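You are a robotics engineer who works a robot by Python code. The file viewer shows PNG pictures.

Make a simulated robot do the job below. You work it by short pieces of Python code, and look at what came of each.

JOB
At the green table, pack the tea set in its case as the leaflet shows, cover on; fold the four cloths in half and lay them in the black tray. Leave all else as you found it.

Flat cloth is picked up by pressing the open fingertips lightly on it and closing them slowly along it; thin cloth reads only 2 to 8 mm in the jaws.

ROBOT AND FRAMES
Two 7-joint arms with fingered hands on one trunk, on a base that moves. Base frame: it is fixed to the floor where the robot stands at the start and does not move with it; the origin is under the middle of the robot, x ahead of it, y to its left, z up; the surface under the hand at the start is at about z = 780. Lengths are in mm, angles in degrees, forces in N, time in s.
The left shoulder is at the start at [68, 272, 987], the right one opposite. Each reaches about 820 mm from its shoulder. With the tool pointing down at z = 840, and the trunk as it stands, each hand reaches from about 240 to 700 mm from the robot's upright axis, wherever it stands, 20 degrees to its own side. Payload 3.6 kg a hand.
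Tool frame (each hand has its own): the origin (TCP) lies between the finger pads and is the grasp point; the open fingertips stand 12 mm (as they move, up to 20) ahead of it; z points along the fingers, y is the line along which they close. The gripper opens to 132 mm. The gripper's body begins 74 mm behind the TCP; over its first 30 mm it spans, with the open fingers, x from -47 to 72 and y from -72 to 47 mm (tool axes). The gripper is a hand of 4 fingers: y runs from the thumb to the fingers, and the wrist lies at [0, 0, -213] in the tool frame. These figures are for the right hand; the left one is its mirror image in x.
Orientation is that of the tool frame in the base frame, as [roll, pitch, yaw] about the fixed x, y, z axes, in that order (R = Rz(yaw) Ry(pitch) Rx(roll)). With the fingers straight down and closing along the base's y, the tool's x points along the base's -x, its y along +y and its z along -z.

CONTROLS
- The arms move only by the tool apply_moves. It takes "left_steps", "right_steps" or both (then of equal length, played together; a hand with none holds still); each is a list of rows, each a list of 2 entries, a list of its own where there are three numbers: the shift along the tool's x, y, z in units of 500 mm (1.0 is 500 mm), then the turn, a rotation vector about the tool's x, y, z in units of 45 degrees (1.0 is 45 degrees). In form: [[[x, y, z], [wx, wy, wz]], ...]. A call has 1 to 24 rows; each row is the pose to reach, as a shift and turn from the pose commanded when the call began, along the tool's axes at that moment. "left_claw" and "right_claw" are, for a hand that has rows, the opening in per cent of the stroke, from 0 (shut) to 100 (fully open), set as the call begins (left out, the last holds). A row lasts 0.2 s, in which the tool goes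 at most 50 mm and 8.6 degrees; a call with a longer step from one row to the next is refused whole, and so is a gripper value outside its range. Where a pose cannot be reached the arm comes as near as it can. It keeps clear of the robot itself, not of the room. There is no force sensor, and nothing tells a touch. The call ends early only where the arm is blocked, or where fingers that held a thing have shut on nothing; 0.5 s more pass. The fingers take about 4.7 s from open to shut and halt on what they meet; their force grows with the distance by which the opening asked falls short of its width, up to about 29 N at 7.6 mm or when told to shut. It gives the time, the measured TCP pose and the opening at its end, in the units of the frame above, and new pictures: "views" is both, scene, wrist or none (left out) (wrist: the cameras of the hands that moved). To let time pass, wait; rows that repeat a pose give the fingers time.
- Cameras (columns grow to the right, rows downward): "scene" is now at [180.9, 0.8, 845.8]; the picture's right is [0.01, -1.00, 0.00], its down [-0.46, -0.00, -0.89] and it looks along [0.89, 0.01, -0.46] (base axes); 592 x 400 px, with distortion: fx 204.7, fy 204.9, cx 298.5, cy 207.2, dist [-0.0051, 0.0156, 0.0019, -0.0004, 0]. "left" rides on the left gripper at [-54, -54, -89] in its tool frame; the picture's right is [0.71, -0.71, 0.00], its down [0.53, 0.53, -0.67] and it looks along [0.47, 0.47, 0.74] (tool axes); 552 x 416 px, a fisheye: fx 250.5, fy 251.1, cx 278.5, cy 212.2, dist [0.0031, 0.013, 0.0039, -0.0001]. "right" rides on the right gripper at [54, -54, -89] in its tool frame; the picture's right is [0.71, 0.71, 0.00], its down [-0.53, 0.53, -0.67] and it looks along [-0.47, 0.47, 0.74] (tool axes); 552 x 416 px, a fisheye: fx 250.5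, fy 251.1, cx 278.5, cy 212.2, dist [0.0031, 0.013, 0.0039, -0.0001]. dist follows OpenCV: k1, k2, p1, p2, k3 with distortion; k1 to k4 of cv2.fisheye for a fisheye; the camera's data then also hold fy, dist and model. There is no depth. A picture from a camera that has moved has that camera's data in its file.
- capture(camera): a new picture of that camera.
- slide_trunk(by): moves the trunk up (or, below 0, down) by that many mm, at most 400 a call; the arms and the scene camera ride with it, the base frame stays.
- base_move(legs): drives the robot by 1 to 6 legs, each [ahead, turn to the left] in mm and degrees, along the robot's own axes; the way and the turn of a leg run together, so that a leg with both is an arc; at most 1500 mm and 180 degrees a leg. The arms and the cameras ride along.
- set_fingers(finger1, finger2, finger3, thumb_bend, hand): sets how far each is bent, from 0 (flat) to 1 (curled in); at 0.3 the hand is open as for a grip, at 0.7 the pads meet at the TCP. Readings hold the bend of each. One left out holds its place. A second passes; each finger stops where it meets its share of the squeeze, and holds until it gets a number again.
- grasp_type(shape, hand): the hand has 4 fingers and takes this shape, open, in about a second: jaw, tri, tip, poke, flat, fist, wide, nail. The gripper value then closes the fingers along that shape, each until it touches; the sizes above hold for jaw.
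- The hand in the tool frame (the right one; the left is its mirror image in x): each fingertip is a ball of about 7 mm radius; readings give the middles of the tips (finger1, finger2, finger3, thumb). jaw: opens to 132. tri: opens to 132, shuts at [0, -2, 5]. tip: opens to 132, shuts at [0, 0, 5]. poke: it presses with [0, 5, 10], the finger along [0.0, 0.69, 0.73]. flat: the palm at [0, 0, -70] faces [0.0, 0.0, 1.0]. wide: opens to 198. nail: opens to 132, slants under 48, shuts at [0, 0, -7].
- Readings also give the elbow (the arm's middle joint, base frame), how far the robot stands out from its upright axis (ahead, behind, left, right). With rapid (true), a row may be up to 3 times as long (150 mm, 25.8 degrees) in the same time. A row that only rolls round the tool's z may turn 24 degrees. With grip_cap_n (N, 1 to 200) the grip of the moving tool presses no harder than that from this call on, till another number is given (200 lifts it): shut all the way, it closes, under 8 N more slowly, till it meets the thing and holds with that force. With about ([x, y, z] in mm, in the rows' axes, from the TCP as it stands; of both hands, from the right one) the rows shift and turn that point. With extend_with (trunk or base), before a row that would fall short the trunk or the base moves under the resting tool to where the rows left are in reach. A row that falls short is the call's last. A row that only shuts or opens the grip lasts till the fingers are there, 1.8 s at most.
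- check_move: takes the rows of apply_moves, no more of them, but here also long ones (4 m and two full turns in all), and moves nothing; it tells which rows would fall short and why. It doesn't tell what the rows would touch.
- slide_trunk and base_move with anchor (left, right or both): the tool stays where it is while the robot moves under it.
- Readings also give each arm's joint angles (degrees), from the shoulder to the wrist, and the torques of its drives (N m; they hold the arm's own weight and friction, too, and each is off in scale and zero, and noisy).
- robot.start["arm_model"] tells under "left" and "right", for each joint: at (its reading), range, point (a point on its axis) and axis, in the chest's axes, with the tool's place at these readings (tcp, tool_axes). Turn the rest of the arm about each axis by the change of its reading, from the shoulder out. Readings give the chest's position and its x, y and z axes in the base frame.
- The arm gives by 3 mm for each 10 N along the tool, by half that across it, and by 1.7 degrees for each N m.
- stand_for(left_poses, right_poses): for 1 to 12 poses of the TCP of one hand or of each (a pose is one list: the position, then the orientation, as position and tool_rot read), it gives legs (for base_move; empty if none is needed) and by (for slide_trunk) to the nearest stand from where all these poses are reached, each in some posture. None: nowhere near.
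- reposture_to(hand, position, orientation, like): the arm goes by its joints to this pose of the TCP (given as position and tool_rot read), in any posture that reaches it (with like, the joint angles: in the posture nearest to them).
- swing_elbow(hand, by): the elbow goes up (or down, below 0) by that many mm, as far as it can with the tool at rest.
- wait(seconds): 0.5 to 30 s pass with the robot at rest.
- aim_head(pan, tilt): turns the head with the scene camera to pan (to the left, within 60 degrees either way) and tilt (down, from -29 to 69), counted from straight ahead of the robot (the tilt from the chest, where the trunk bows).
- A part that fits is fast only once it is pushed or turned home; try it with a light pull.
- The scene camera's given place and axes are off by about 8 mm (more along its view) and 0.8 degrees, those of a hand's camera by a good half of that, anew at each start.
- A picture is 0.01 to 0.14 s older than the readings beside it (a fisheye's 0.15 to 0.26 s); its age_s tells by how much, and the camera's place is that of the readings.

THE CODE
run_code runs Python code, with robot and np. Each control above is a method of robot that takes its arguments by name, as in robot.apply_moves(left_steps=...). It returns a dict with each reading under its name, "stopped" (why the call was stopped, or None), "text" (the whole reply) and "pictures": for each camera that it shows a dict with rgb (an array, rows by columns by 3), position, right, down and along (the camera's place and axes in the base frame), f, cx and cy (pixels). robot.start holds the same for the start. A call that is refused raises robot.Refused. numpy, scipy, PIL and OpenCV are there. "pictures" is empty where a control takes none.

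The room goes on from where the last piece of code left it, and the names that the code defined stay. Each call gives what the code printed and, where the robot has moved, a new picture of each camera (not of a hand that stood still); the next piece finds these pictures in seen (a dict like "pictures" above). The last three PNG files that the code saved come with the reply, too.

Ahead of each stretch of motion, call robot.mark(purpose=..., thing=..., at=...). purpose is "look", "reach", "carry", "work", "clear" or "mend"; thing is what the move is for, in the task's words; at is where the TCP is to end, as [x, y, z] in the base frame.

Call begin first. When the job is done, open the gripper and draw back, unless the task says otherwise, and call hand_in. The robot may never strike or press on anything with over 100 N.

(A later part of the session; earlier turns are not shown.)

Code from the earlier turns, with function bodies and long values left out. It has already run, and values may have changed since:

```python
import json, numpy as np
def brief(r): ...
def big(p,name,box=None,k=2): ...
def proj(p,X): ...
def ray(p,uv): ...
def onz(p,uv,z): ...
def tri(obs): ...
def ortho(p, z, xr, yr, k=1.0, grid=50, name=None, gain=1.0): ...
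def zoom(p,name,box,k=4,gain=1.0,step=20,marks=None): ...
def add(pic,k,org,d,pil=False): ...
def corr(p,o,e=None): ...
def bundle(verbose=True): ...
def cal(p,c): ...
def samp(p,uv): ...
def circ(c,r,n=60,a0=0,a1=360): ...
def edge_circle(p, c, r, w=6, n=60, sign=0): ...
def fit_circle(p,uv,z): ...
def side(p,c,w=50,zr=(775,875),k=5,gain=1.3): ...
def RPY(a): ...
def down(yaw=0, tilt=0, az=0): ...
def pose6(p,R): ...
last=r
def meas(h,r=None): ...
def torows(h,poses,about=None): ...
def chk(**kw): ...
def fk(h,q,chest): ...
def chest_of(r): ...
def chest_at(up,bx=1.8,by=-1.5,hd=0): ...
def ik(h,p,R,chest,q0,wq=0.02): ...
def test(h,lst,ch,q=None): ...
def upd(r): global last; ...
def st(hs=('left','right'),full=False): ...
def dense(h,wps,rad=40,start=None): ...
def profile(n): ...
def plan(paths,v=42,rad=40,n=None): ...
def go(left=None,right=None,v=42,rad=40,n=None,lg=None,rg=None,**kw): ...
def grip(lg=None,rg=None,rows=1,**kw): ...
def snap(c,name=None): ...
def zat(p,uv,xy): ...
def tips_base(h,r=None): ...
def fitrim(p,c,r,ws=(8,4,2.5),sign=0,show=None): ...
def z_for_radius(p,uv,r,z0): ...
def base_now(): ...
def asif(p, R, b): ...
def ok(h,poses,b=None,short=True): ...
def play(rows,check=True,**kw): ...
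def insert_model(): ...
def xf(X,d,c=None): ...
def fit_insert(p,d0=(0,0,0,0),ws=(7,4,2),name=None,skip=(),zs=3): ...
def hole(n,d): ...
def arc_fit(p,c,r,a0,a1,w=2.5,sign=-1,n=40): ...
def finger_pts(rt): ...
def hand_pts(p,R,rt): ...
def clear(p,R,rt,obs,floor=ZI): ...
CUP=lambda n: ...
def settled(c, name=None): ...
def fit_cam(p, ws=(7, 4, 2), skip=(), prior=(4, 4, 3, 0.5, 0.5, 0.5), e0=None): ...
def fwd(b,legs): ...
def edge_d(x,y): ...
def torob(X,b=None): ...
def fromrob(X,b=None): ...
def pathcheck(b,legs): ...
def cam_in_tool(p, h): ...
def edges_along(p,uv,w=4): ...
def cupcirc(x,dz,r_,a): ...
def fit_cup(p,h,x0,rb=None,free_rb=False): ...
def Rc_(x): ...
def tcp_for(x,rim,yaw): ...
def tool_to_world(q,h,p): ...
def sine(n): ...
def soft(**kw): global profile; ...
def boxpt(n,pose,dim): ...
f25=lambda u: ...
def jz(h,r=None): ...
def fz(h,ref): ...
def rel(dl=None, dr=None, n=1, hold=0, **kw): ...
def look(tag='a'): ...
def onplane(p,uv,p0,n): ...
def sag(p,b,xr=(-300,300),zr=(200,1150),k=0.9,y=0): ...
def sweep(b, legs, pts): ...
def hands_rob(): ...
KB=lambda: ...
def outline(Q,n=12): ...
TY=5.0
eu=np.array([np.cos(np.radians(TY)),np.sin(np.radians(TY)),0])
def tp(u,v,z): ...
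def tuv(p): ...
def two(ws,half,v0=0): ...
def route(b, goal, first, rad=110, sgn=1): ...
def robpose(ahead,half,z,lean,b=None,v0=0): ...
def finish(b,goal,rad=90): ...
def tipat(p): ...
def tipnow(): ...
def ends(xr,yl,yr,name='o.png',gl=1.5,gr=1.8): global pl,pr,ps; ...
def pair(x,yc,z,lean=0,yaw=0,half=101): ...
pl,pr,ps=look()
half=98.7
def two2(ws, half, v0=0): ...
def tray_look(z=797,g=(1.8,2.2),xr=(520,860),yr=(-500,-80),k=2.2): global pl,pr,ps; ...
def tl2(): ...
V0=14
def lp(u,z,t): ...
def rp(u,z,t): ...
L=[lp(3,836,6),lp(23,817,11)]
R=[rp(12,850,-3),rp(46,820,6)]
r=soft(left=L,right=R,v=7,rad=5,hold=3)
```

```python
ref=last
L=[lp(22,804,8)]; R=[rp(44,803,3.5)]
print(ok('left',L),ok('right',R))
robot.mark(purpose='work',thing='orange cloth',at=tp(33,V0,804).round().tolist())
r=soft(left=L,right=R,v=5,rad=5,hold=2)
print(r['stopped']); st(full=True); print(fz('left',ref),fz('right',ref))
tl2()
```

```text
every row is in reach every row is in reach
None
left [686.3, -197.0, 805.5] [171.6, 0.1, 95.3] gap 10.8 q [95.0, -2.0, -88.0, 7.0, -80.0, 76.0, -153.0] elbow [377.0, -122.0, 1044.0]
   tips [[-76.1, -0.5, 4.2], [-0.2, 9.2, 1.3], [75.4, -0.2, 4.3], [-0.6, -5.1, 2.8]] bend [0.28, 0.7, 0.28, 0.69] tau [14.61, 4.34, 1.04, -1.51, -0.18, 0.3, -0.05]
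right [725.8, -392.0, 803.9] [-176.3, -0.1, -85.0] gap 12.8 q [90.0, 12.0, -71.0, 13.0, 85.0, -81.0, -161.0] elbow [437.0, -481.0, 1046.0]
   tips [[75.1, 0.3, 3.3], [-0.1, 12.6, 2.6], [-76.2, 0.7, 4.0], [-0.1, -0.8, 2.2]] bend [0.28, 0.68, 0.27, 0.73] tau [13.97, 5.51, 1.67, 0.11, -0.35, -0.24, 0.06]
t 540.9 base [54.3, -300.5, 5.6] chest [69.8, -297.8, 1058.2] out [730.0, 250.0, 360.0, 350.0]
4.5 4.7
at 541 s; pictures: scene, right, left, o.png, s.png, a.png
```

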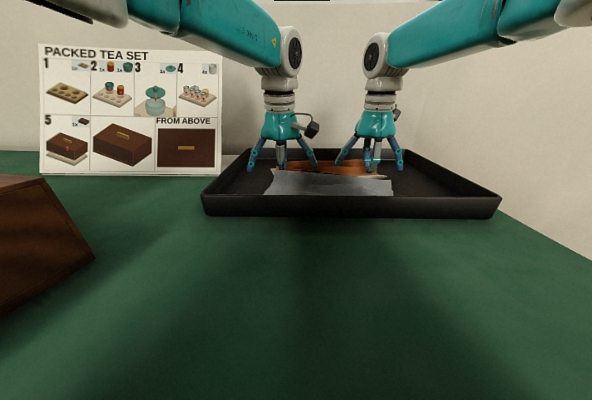

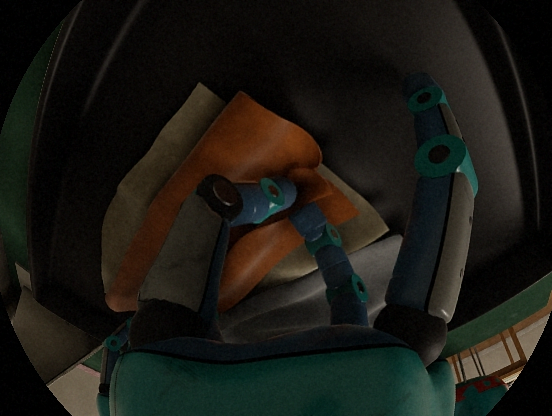

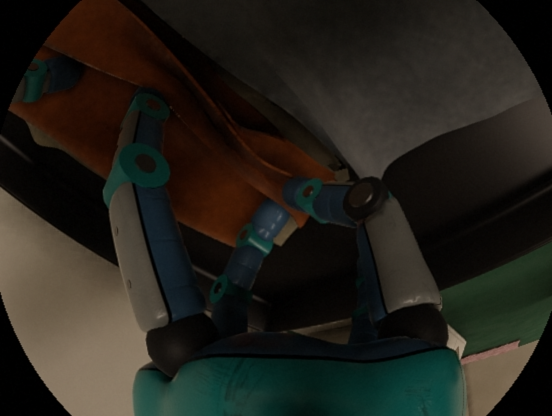

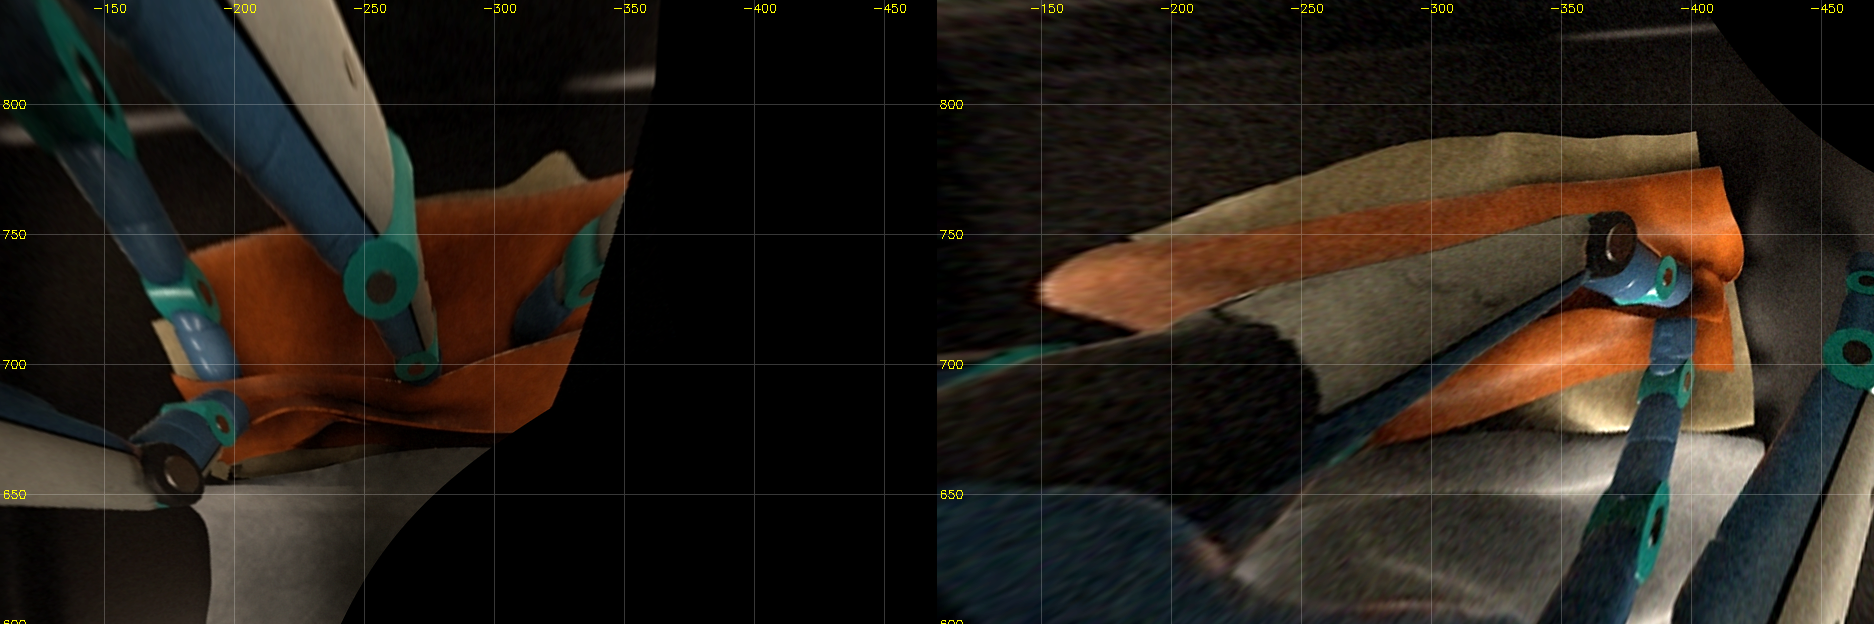

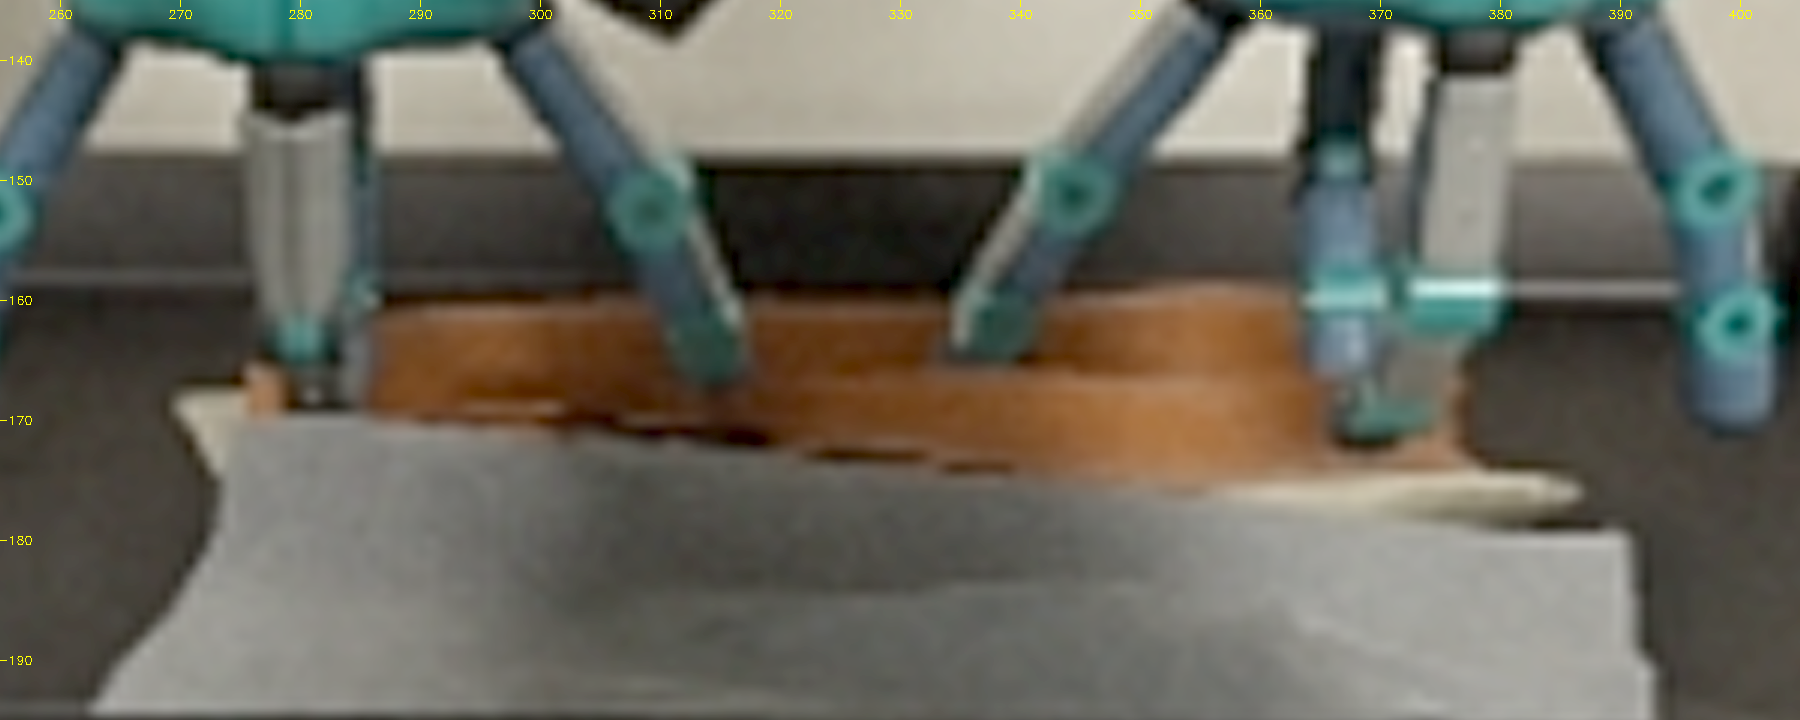

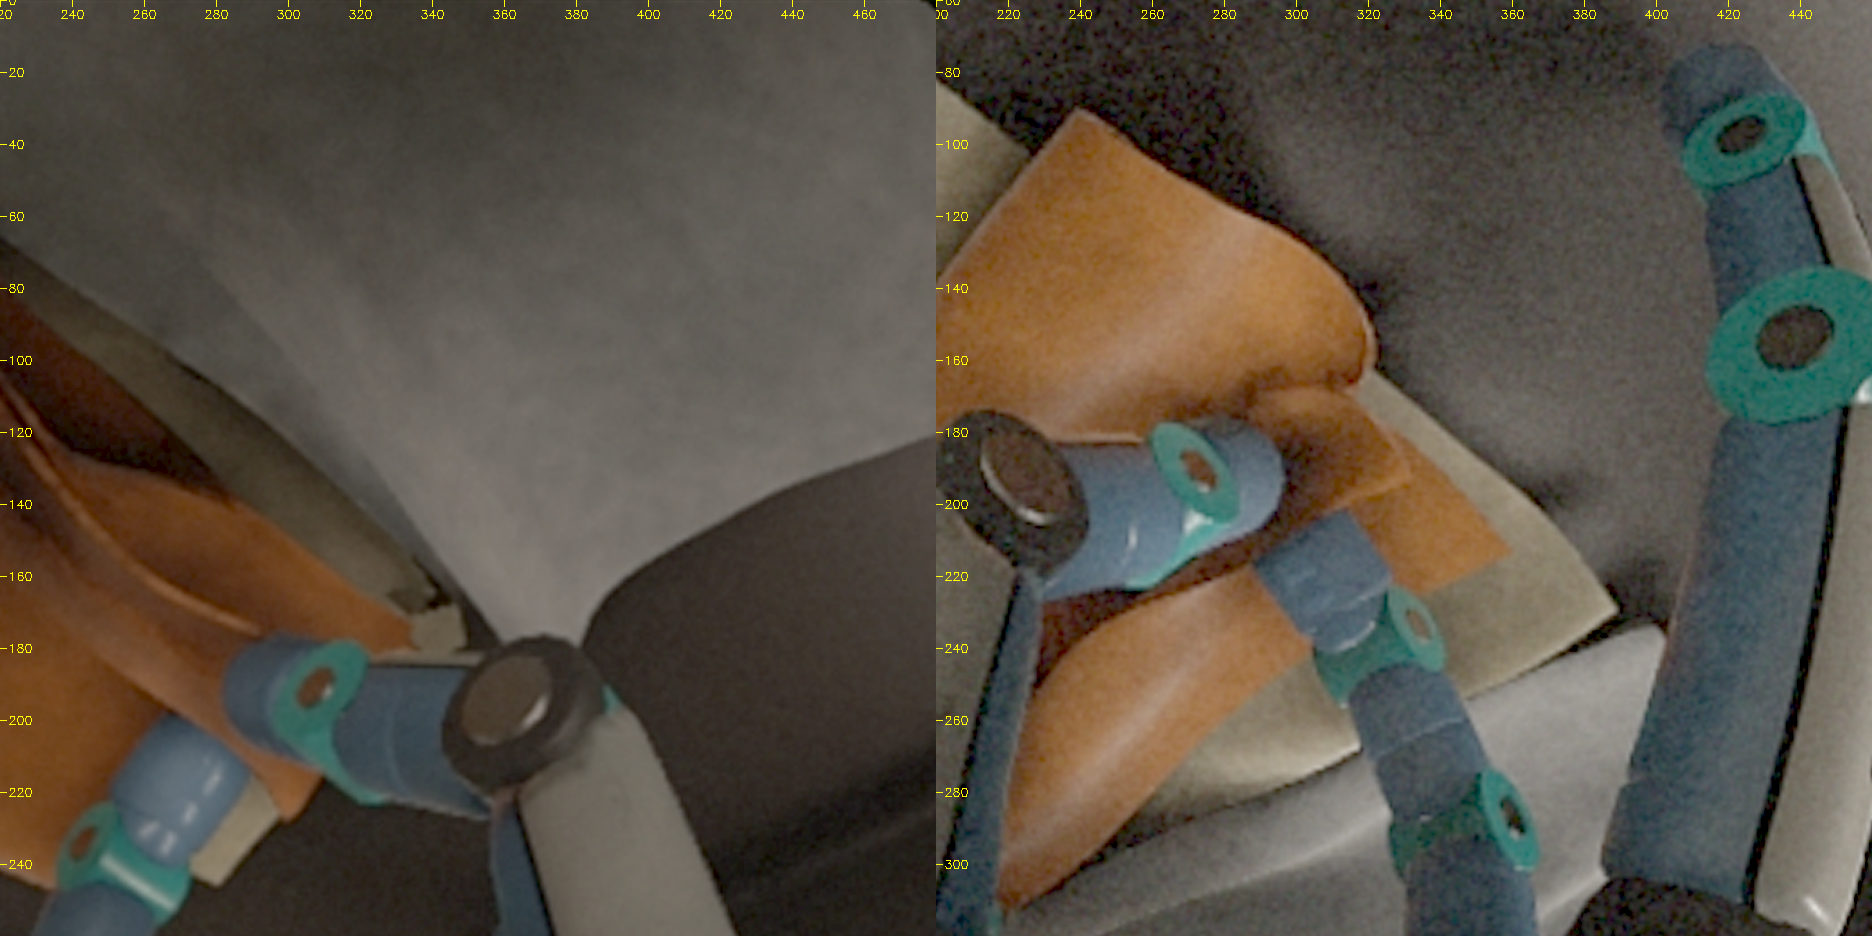

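```python
r=rel(dl=[0,0,-2.5],dr=[0,0,-1.5],n=1,hold=1)
print(last['left_position'],last['right_position'],fz('left',ref),fz('right',ref))
r=upd(robot.set_fingers(finger1=0.12,finger2=0.42,hand='left')); print(r['text'][:200])
r=upd(robot.set_fingers(finger3=0.12,thumb_bend=0.45,hand='right')); print(r['text'][:200])
st(full=True)
tl2()
```

```text
[686.4, -196.8, 804.9] [725.5, -392.2, 803.2] 7.9 5.6
clock: 542.7
left_position: [685.8, -196.6, 802.4]
left_tool_rot: [171.6, 0.0, 95.3]
left_finger_gap: 71.0
left_shape: fingers
left_bend: [0.17, 0.63, 0.28, 0.72]
left_fingertips: [[-85.7, 0.3, -3.2],
clock: 544.0
left_position: [686.2, -196.5, 802.5]
left_tool_rot: [171.6, 0.0, 95.3]
left_finger_gap: 75.9
left_shape: fingers
left_bend: [0.11, 0.56, 0.28, 0.71]
left_fingertips: [[-91.7, 0.0, -4.9],
left [686.2, -196.5, 802.5] [171.6, 0.0, 95.3] gap 75.9 q [95.0, 1.0, -88.0, 14.0, -81.0, 75.0, -149.0] elbow [382.0, -105.0, 1047.0]
   tips [[-91.7, 0.0, -4.9], [0.3, 28.0, 6.6], [75.4, -0.2, 4.3], [0.1, 0.3, 0.0]] bend [0.11, 0.56, 0.28, 0.71] tau [15.71, 4.39, 1.45, -1.0, -0.08, -0.02, 0.0]
right [725.2, -392.1, 802.0] [-176.4, -0.1, -85.1] gap 61.7 q [90.0, 11.0, -71.0, 12.0, 85.0, -81.0, -162.0] elbow [436.0, -479.0, 1045.0]
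   tips [[75.1, 0.3, 3.3], [-0.1, 7.3, 0.0], [-89.6, -0.4, -5.0], [0.1, -14.5, 2.6]] bend [0.28, 0.72, 0.13, 0.63] tau [16.2, 5.74, 1.88, 0.14, -0.09, 0.18, 0.04]
t 544.0 base [54.3, -300.5, 5.6] chest [69.9, -297.5, 1058.5] out [730.0, 250.0, 360.0, 350.0]
at 544 s; pictures: scene, right, left, o.png, s.png, a.png
```

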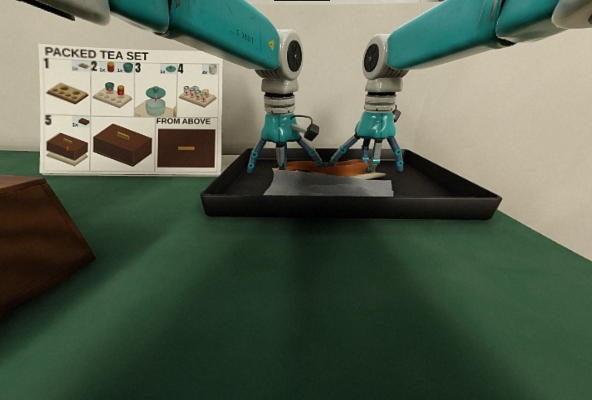

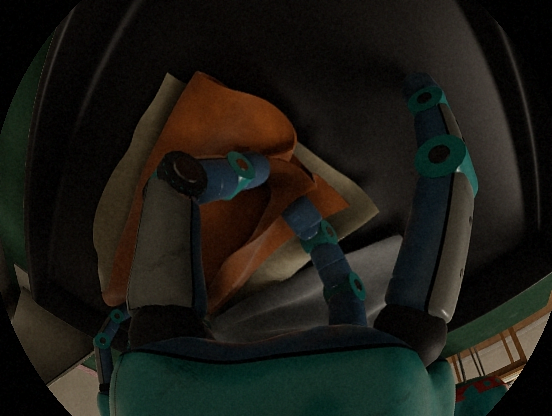

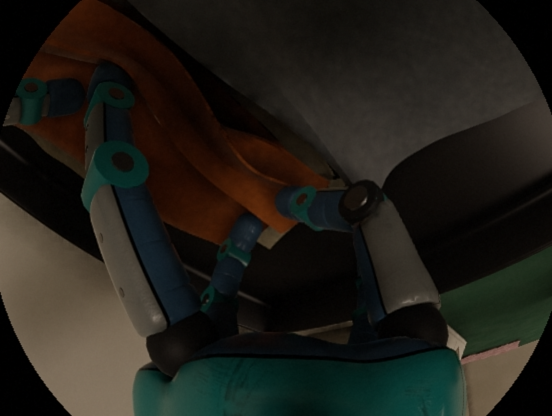

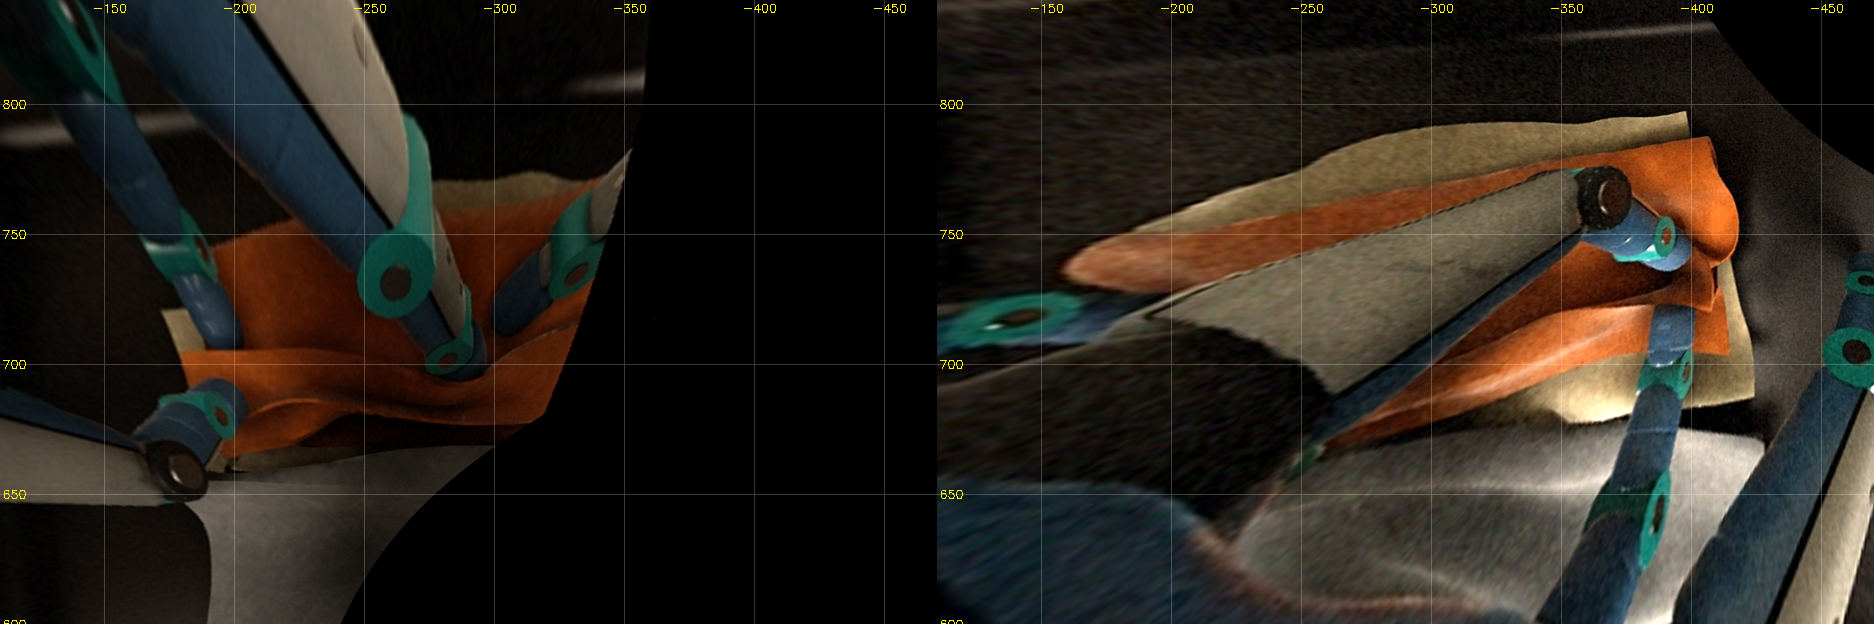

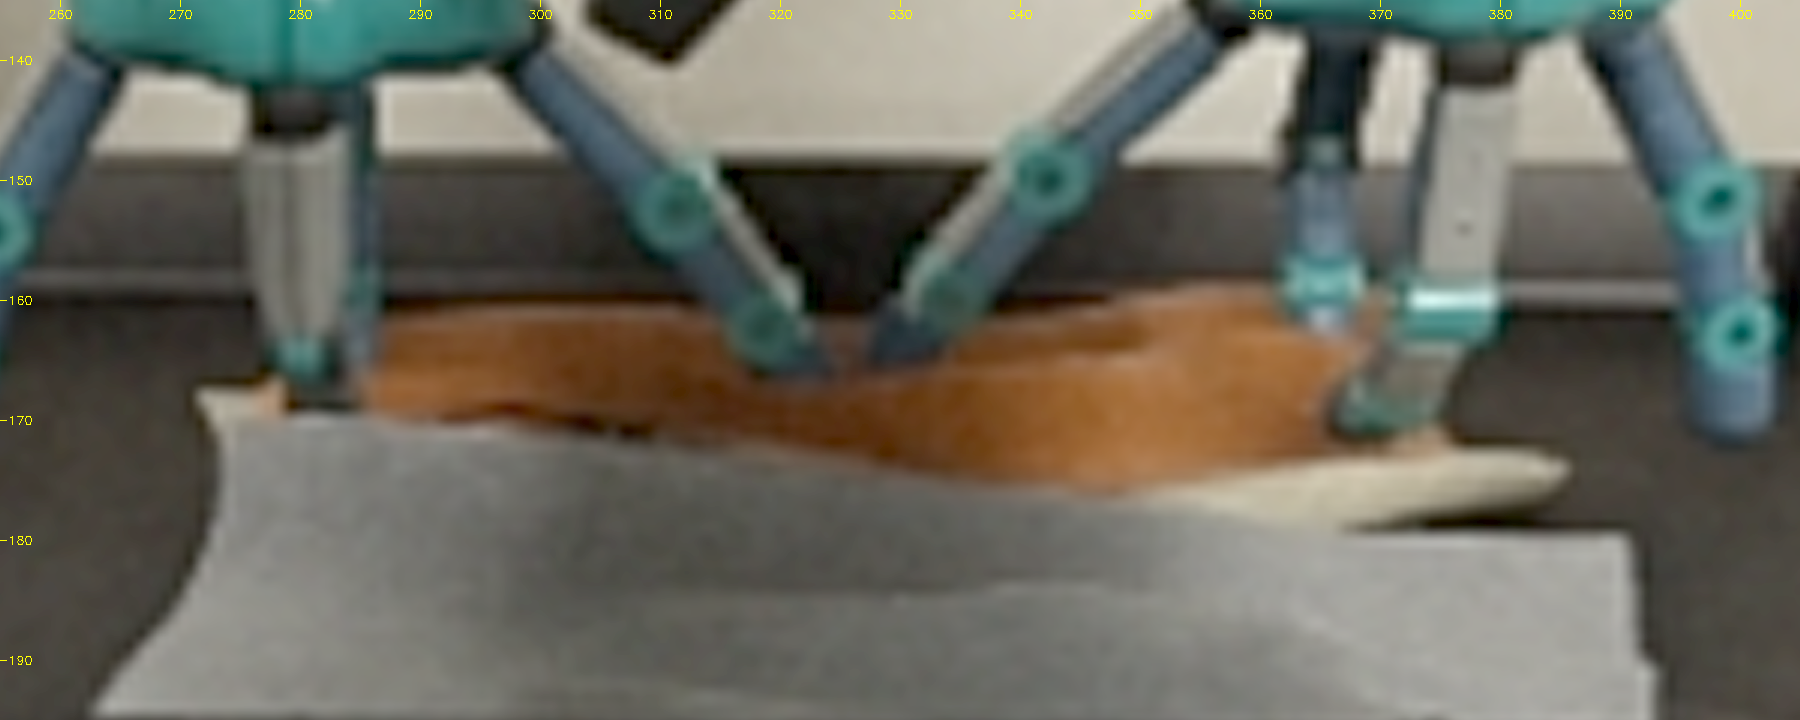

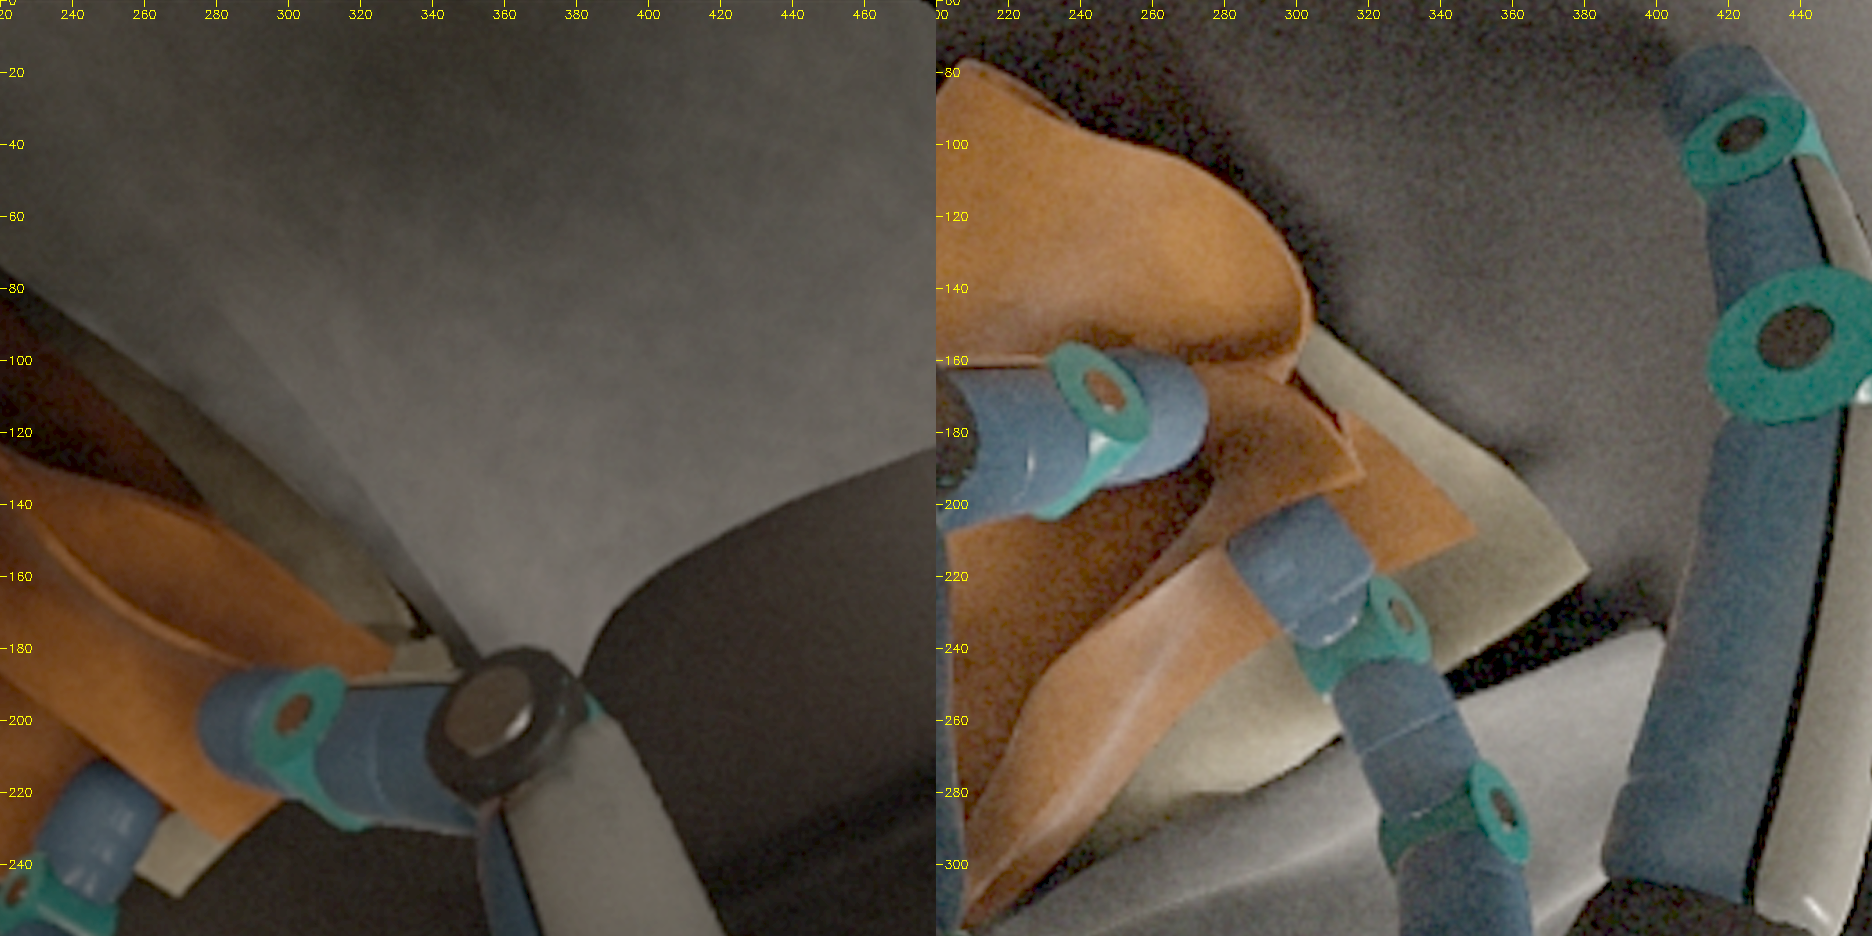

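```python
r=robot.capture(camera='right'); print(r['text'][:1500])
tl2()
```

```text
taken
at 546 s; pictures: o.png, s.png, a.png
```

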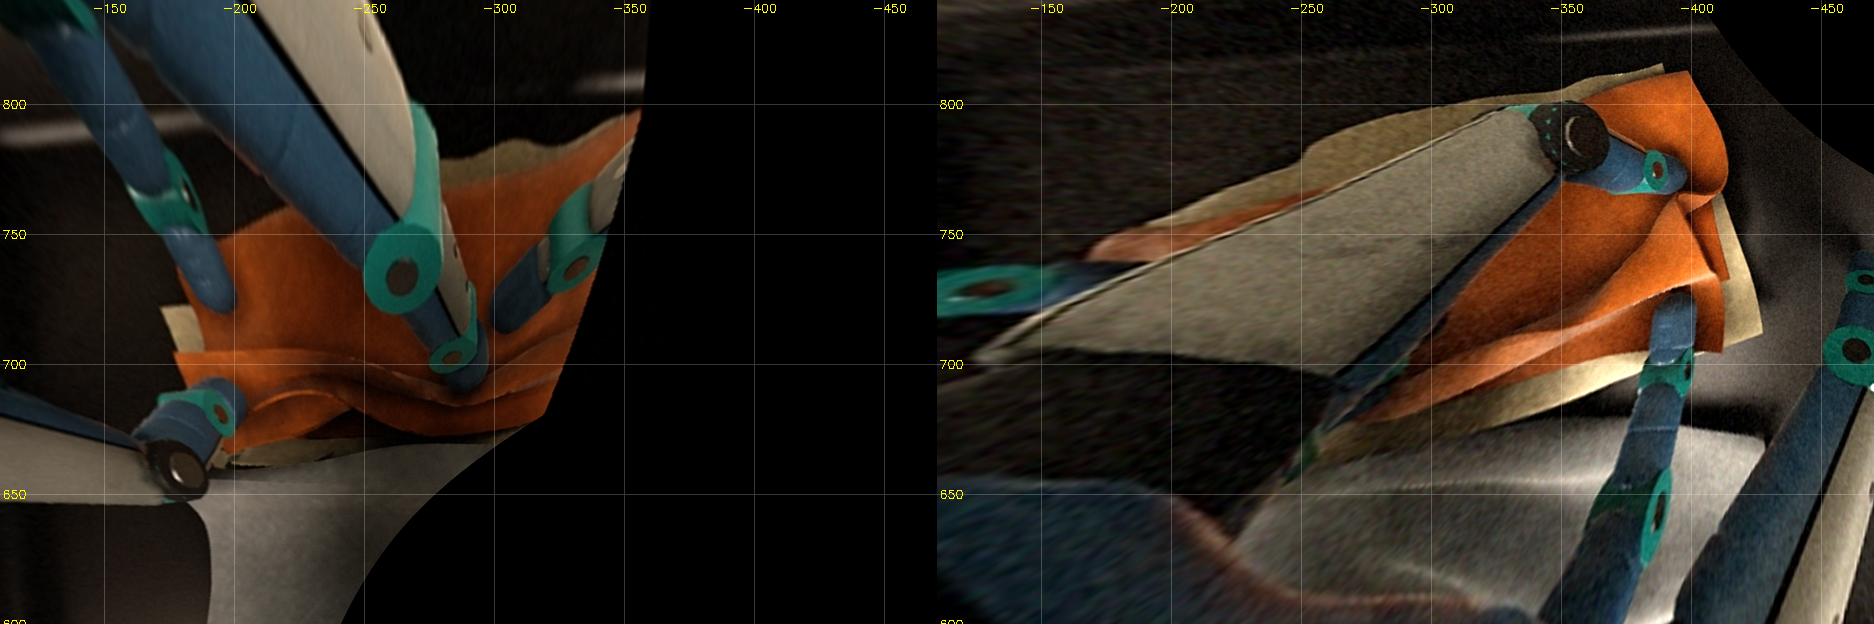

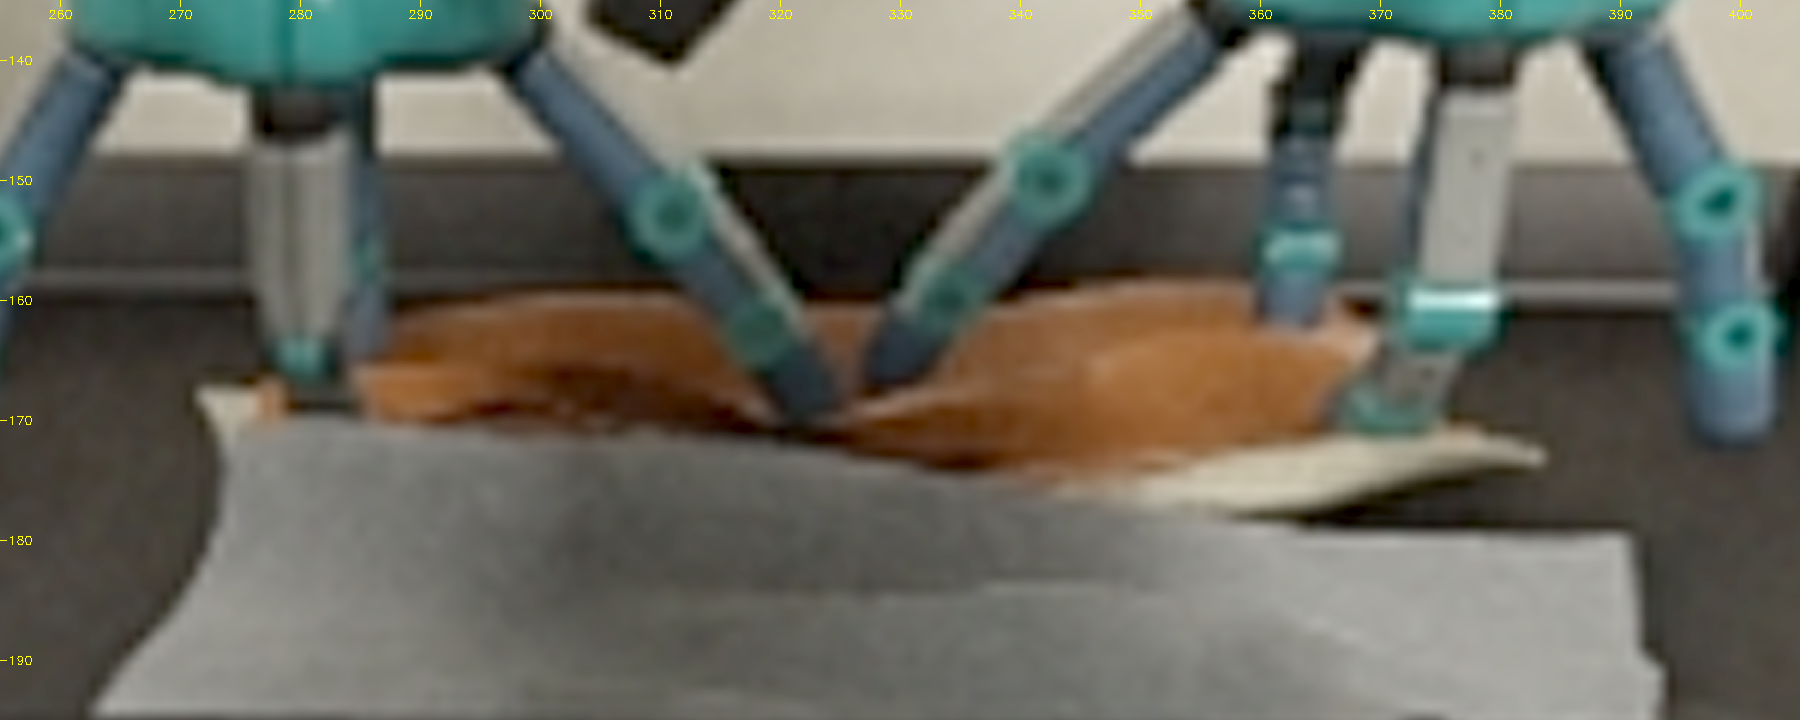

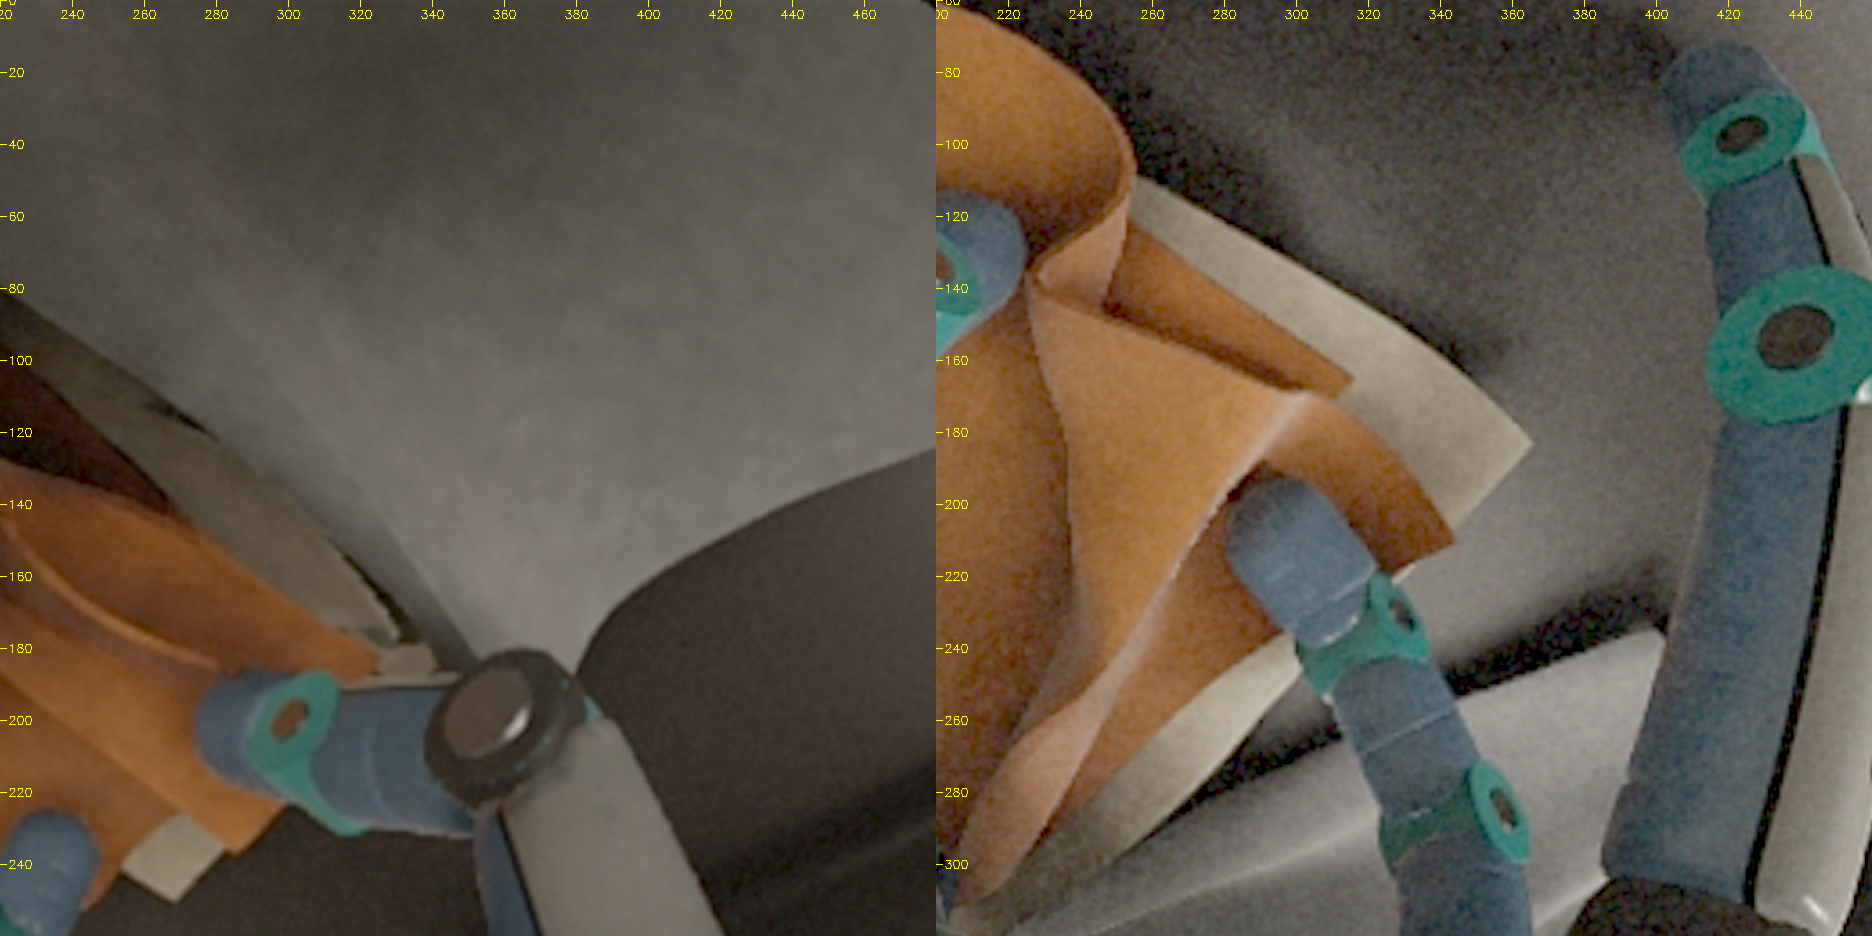

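```python
robot.mark(purpose='mend',thing='orange cloth',at=tp(12,V0-half,802).round().tolist())
r=rel(dr=-eu*31+np.array([0,0,-0.5]),n=7,hold=1)
print(r['stopped']); st(full=True)
tl2()
```

```text
None
left [686.1, -196.3, 801.8] [171.6, 0.0, 95.2] gap 76.1 q [94.0, 2.0, -82.0, 15.0, -88.0, 76.0, -149.0] elbow [383.0, -103.0, 1047.0]
   tips [[-91.7, 0.0, -4.9], [0.1, 49.5, 5.5], [75.4, -0.2, 4.3], [0.1, 0.3, 0.0]] bend [0.11, 0.44, 0.28, 0.72] tau [16.35, 4.62, 1.51, -0.38, 0.04, -0.09, 0.04]
right [696.8, -394.5, 802.1] [-176.2, -0.2, -85.2] gap 74.9 q [86.0, 27.0, -76.0, 46.0, 87.0, -81.0, -142.0] elbow [450.0, -565.0, 1048.0]
   tips [[75.1, 0.3, 3.3], [-0.1, 7.3, 0.0], [-89.6, -0.4, -5.0], [-0.6, -48.3, 5.9]] bend [0.28, 0.71, 0.12, 0.45] tau [15.0, 5.01, 4.33, 0.37, 0.2, -0.13, 0.05]
t 548.1 base [54.3, -300.5, 5.6] chest [70.0, -297.4, 1059.1] out [700.0, 250.0, 360.0, 370.0]
at 548 s; pictures: scene, right, o.png, s.png, a.png
```

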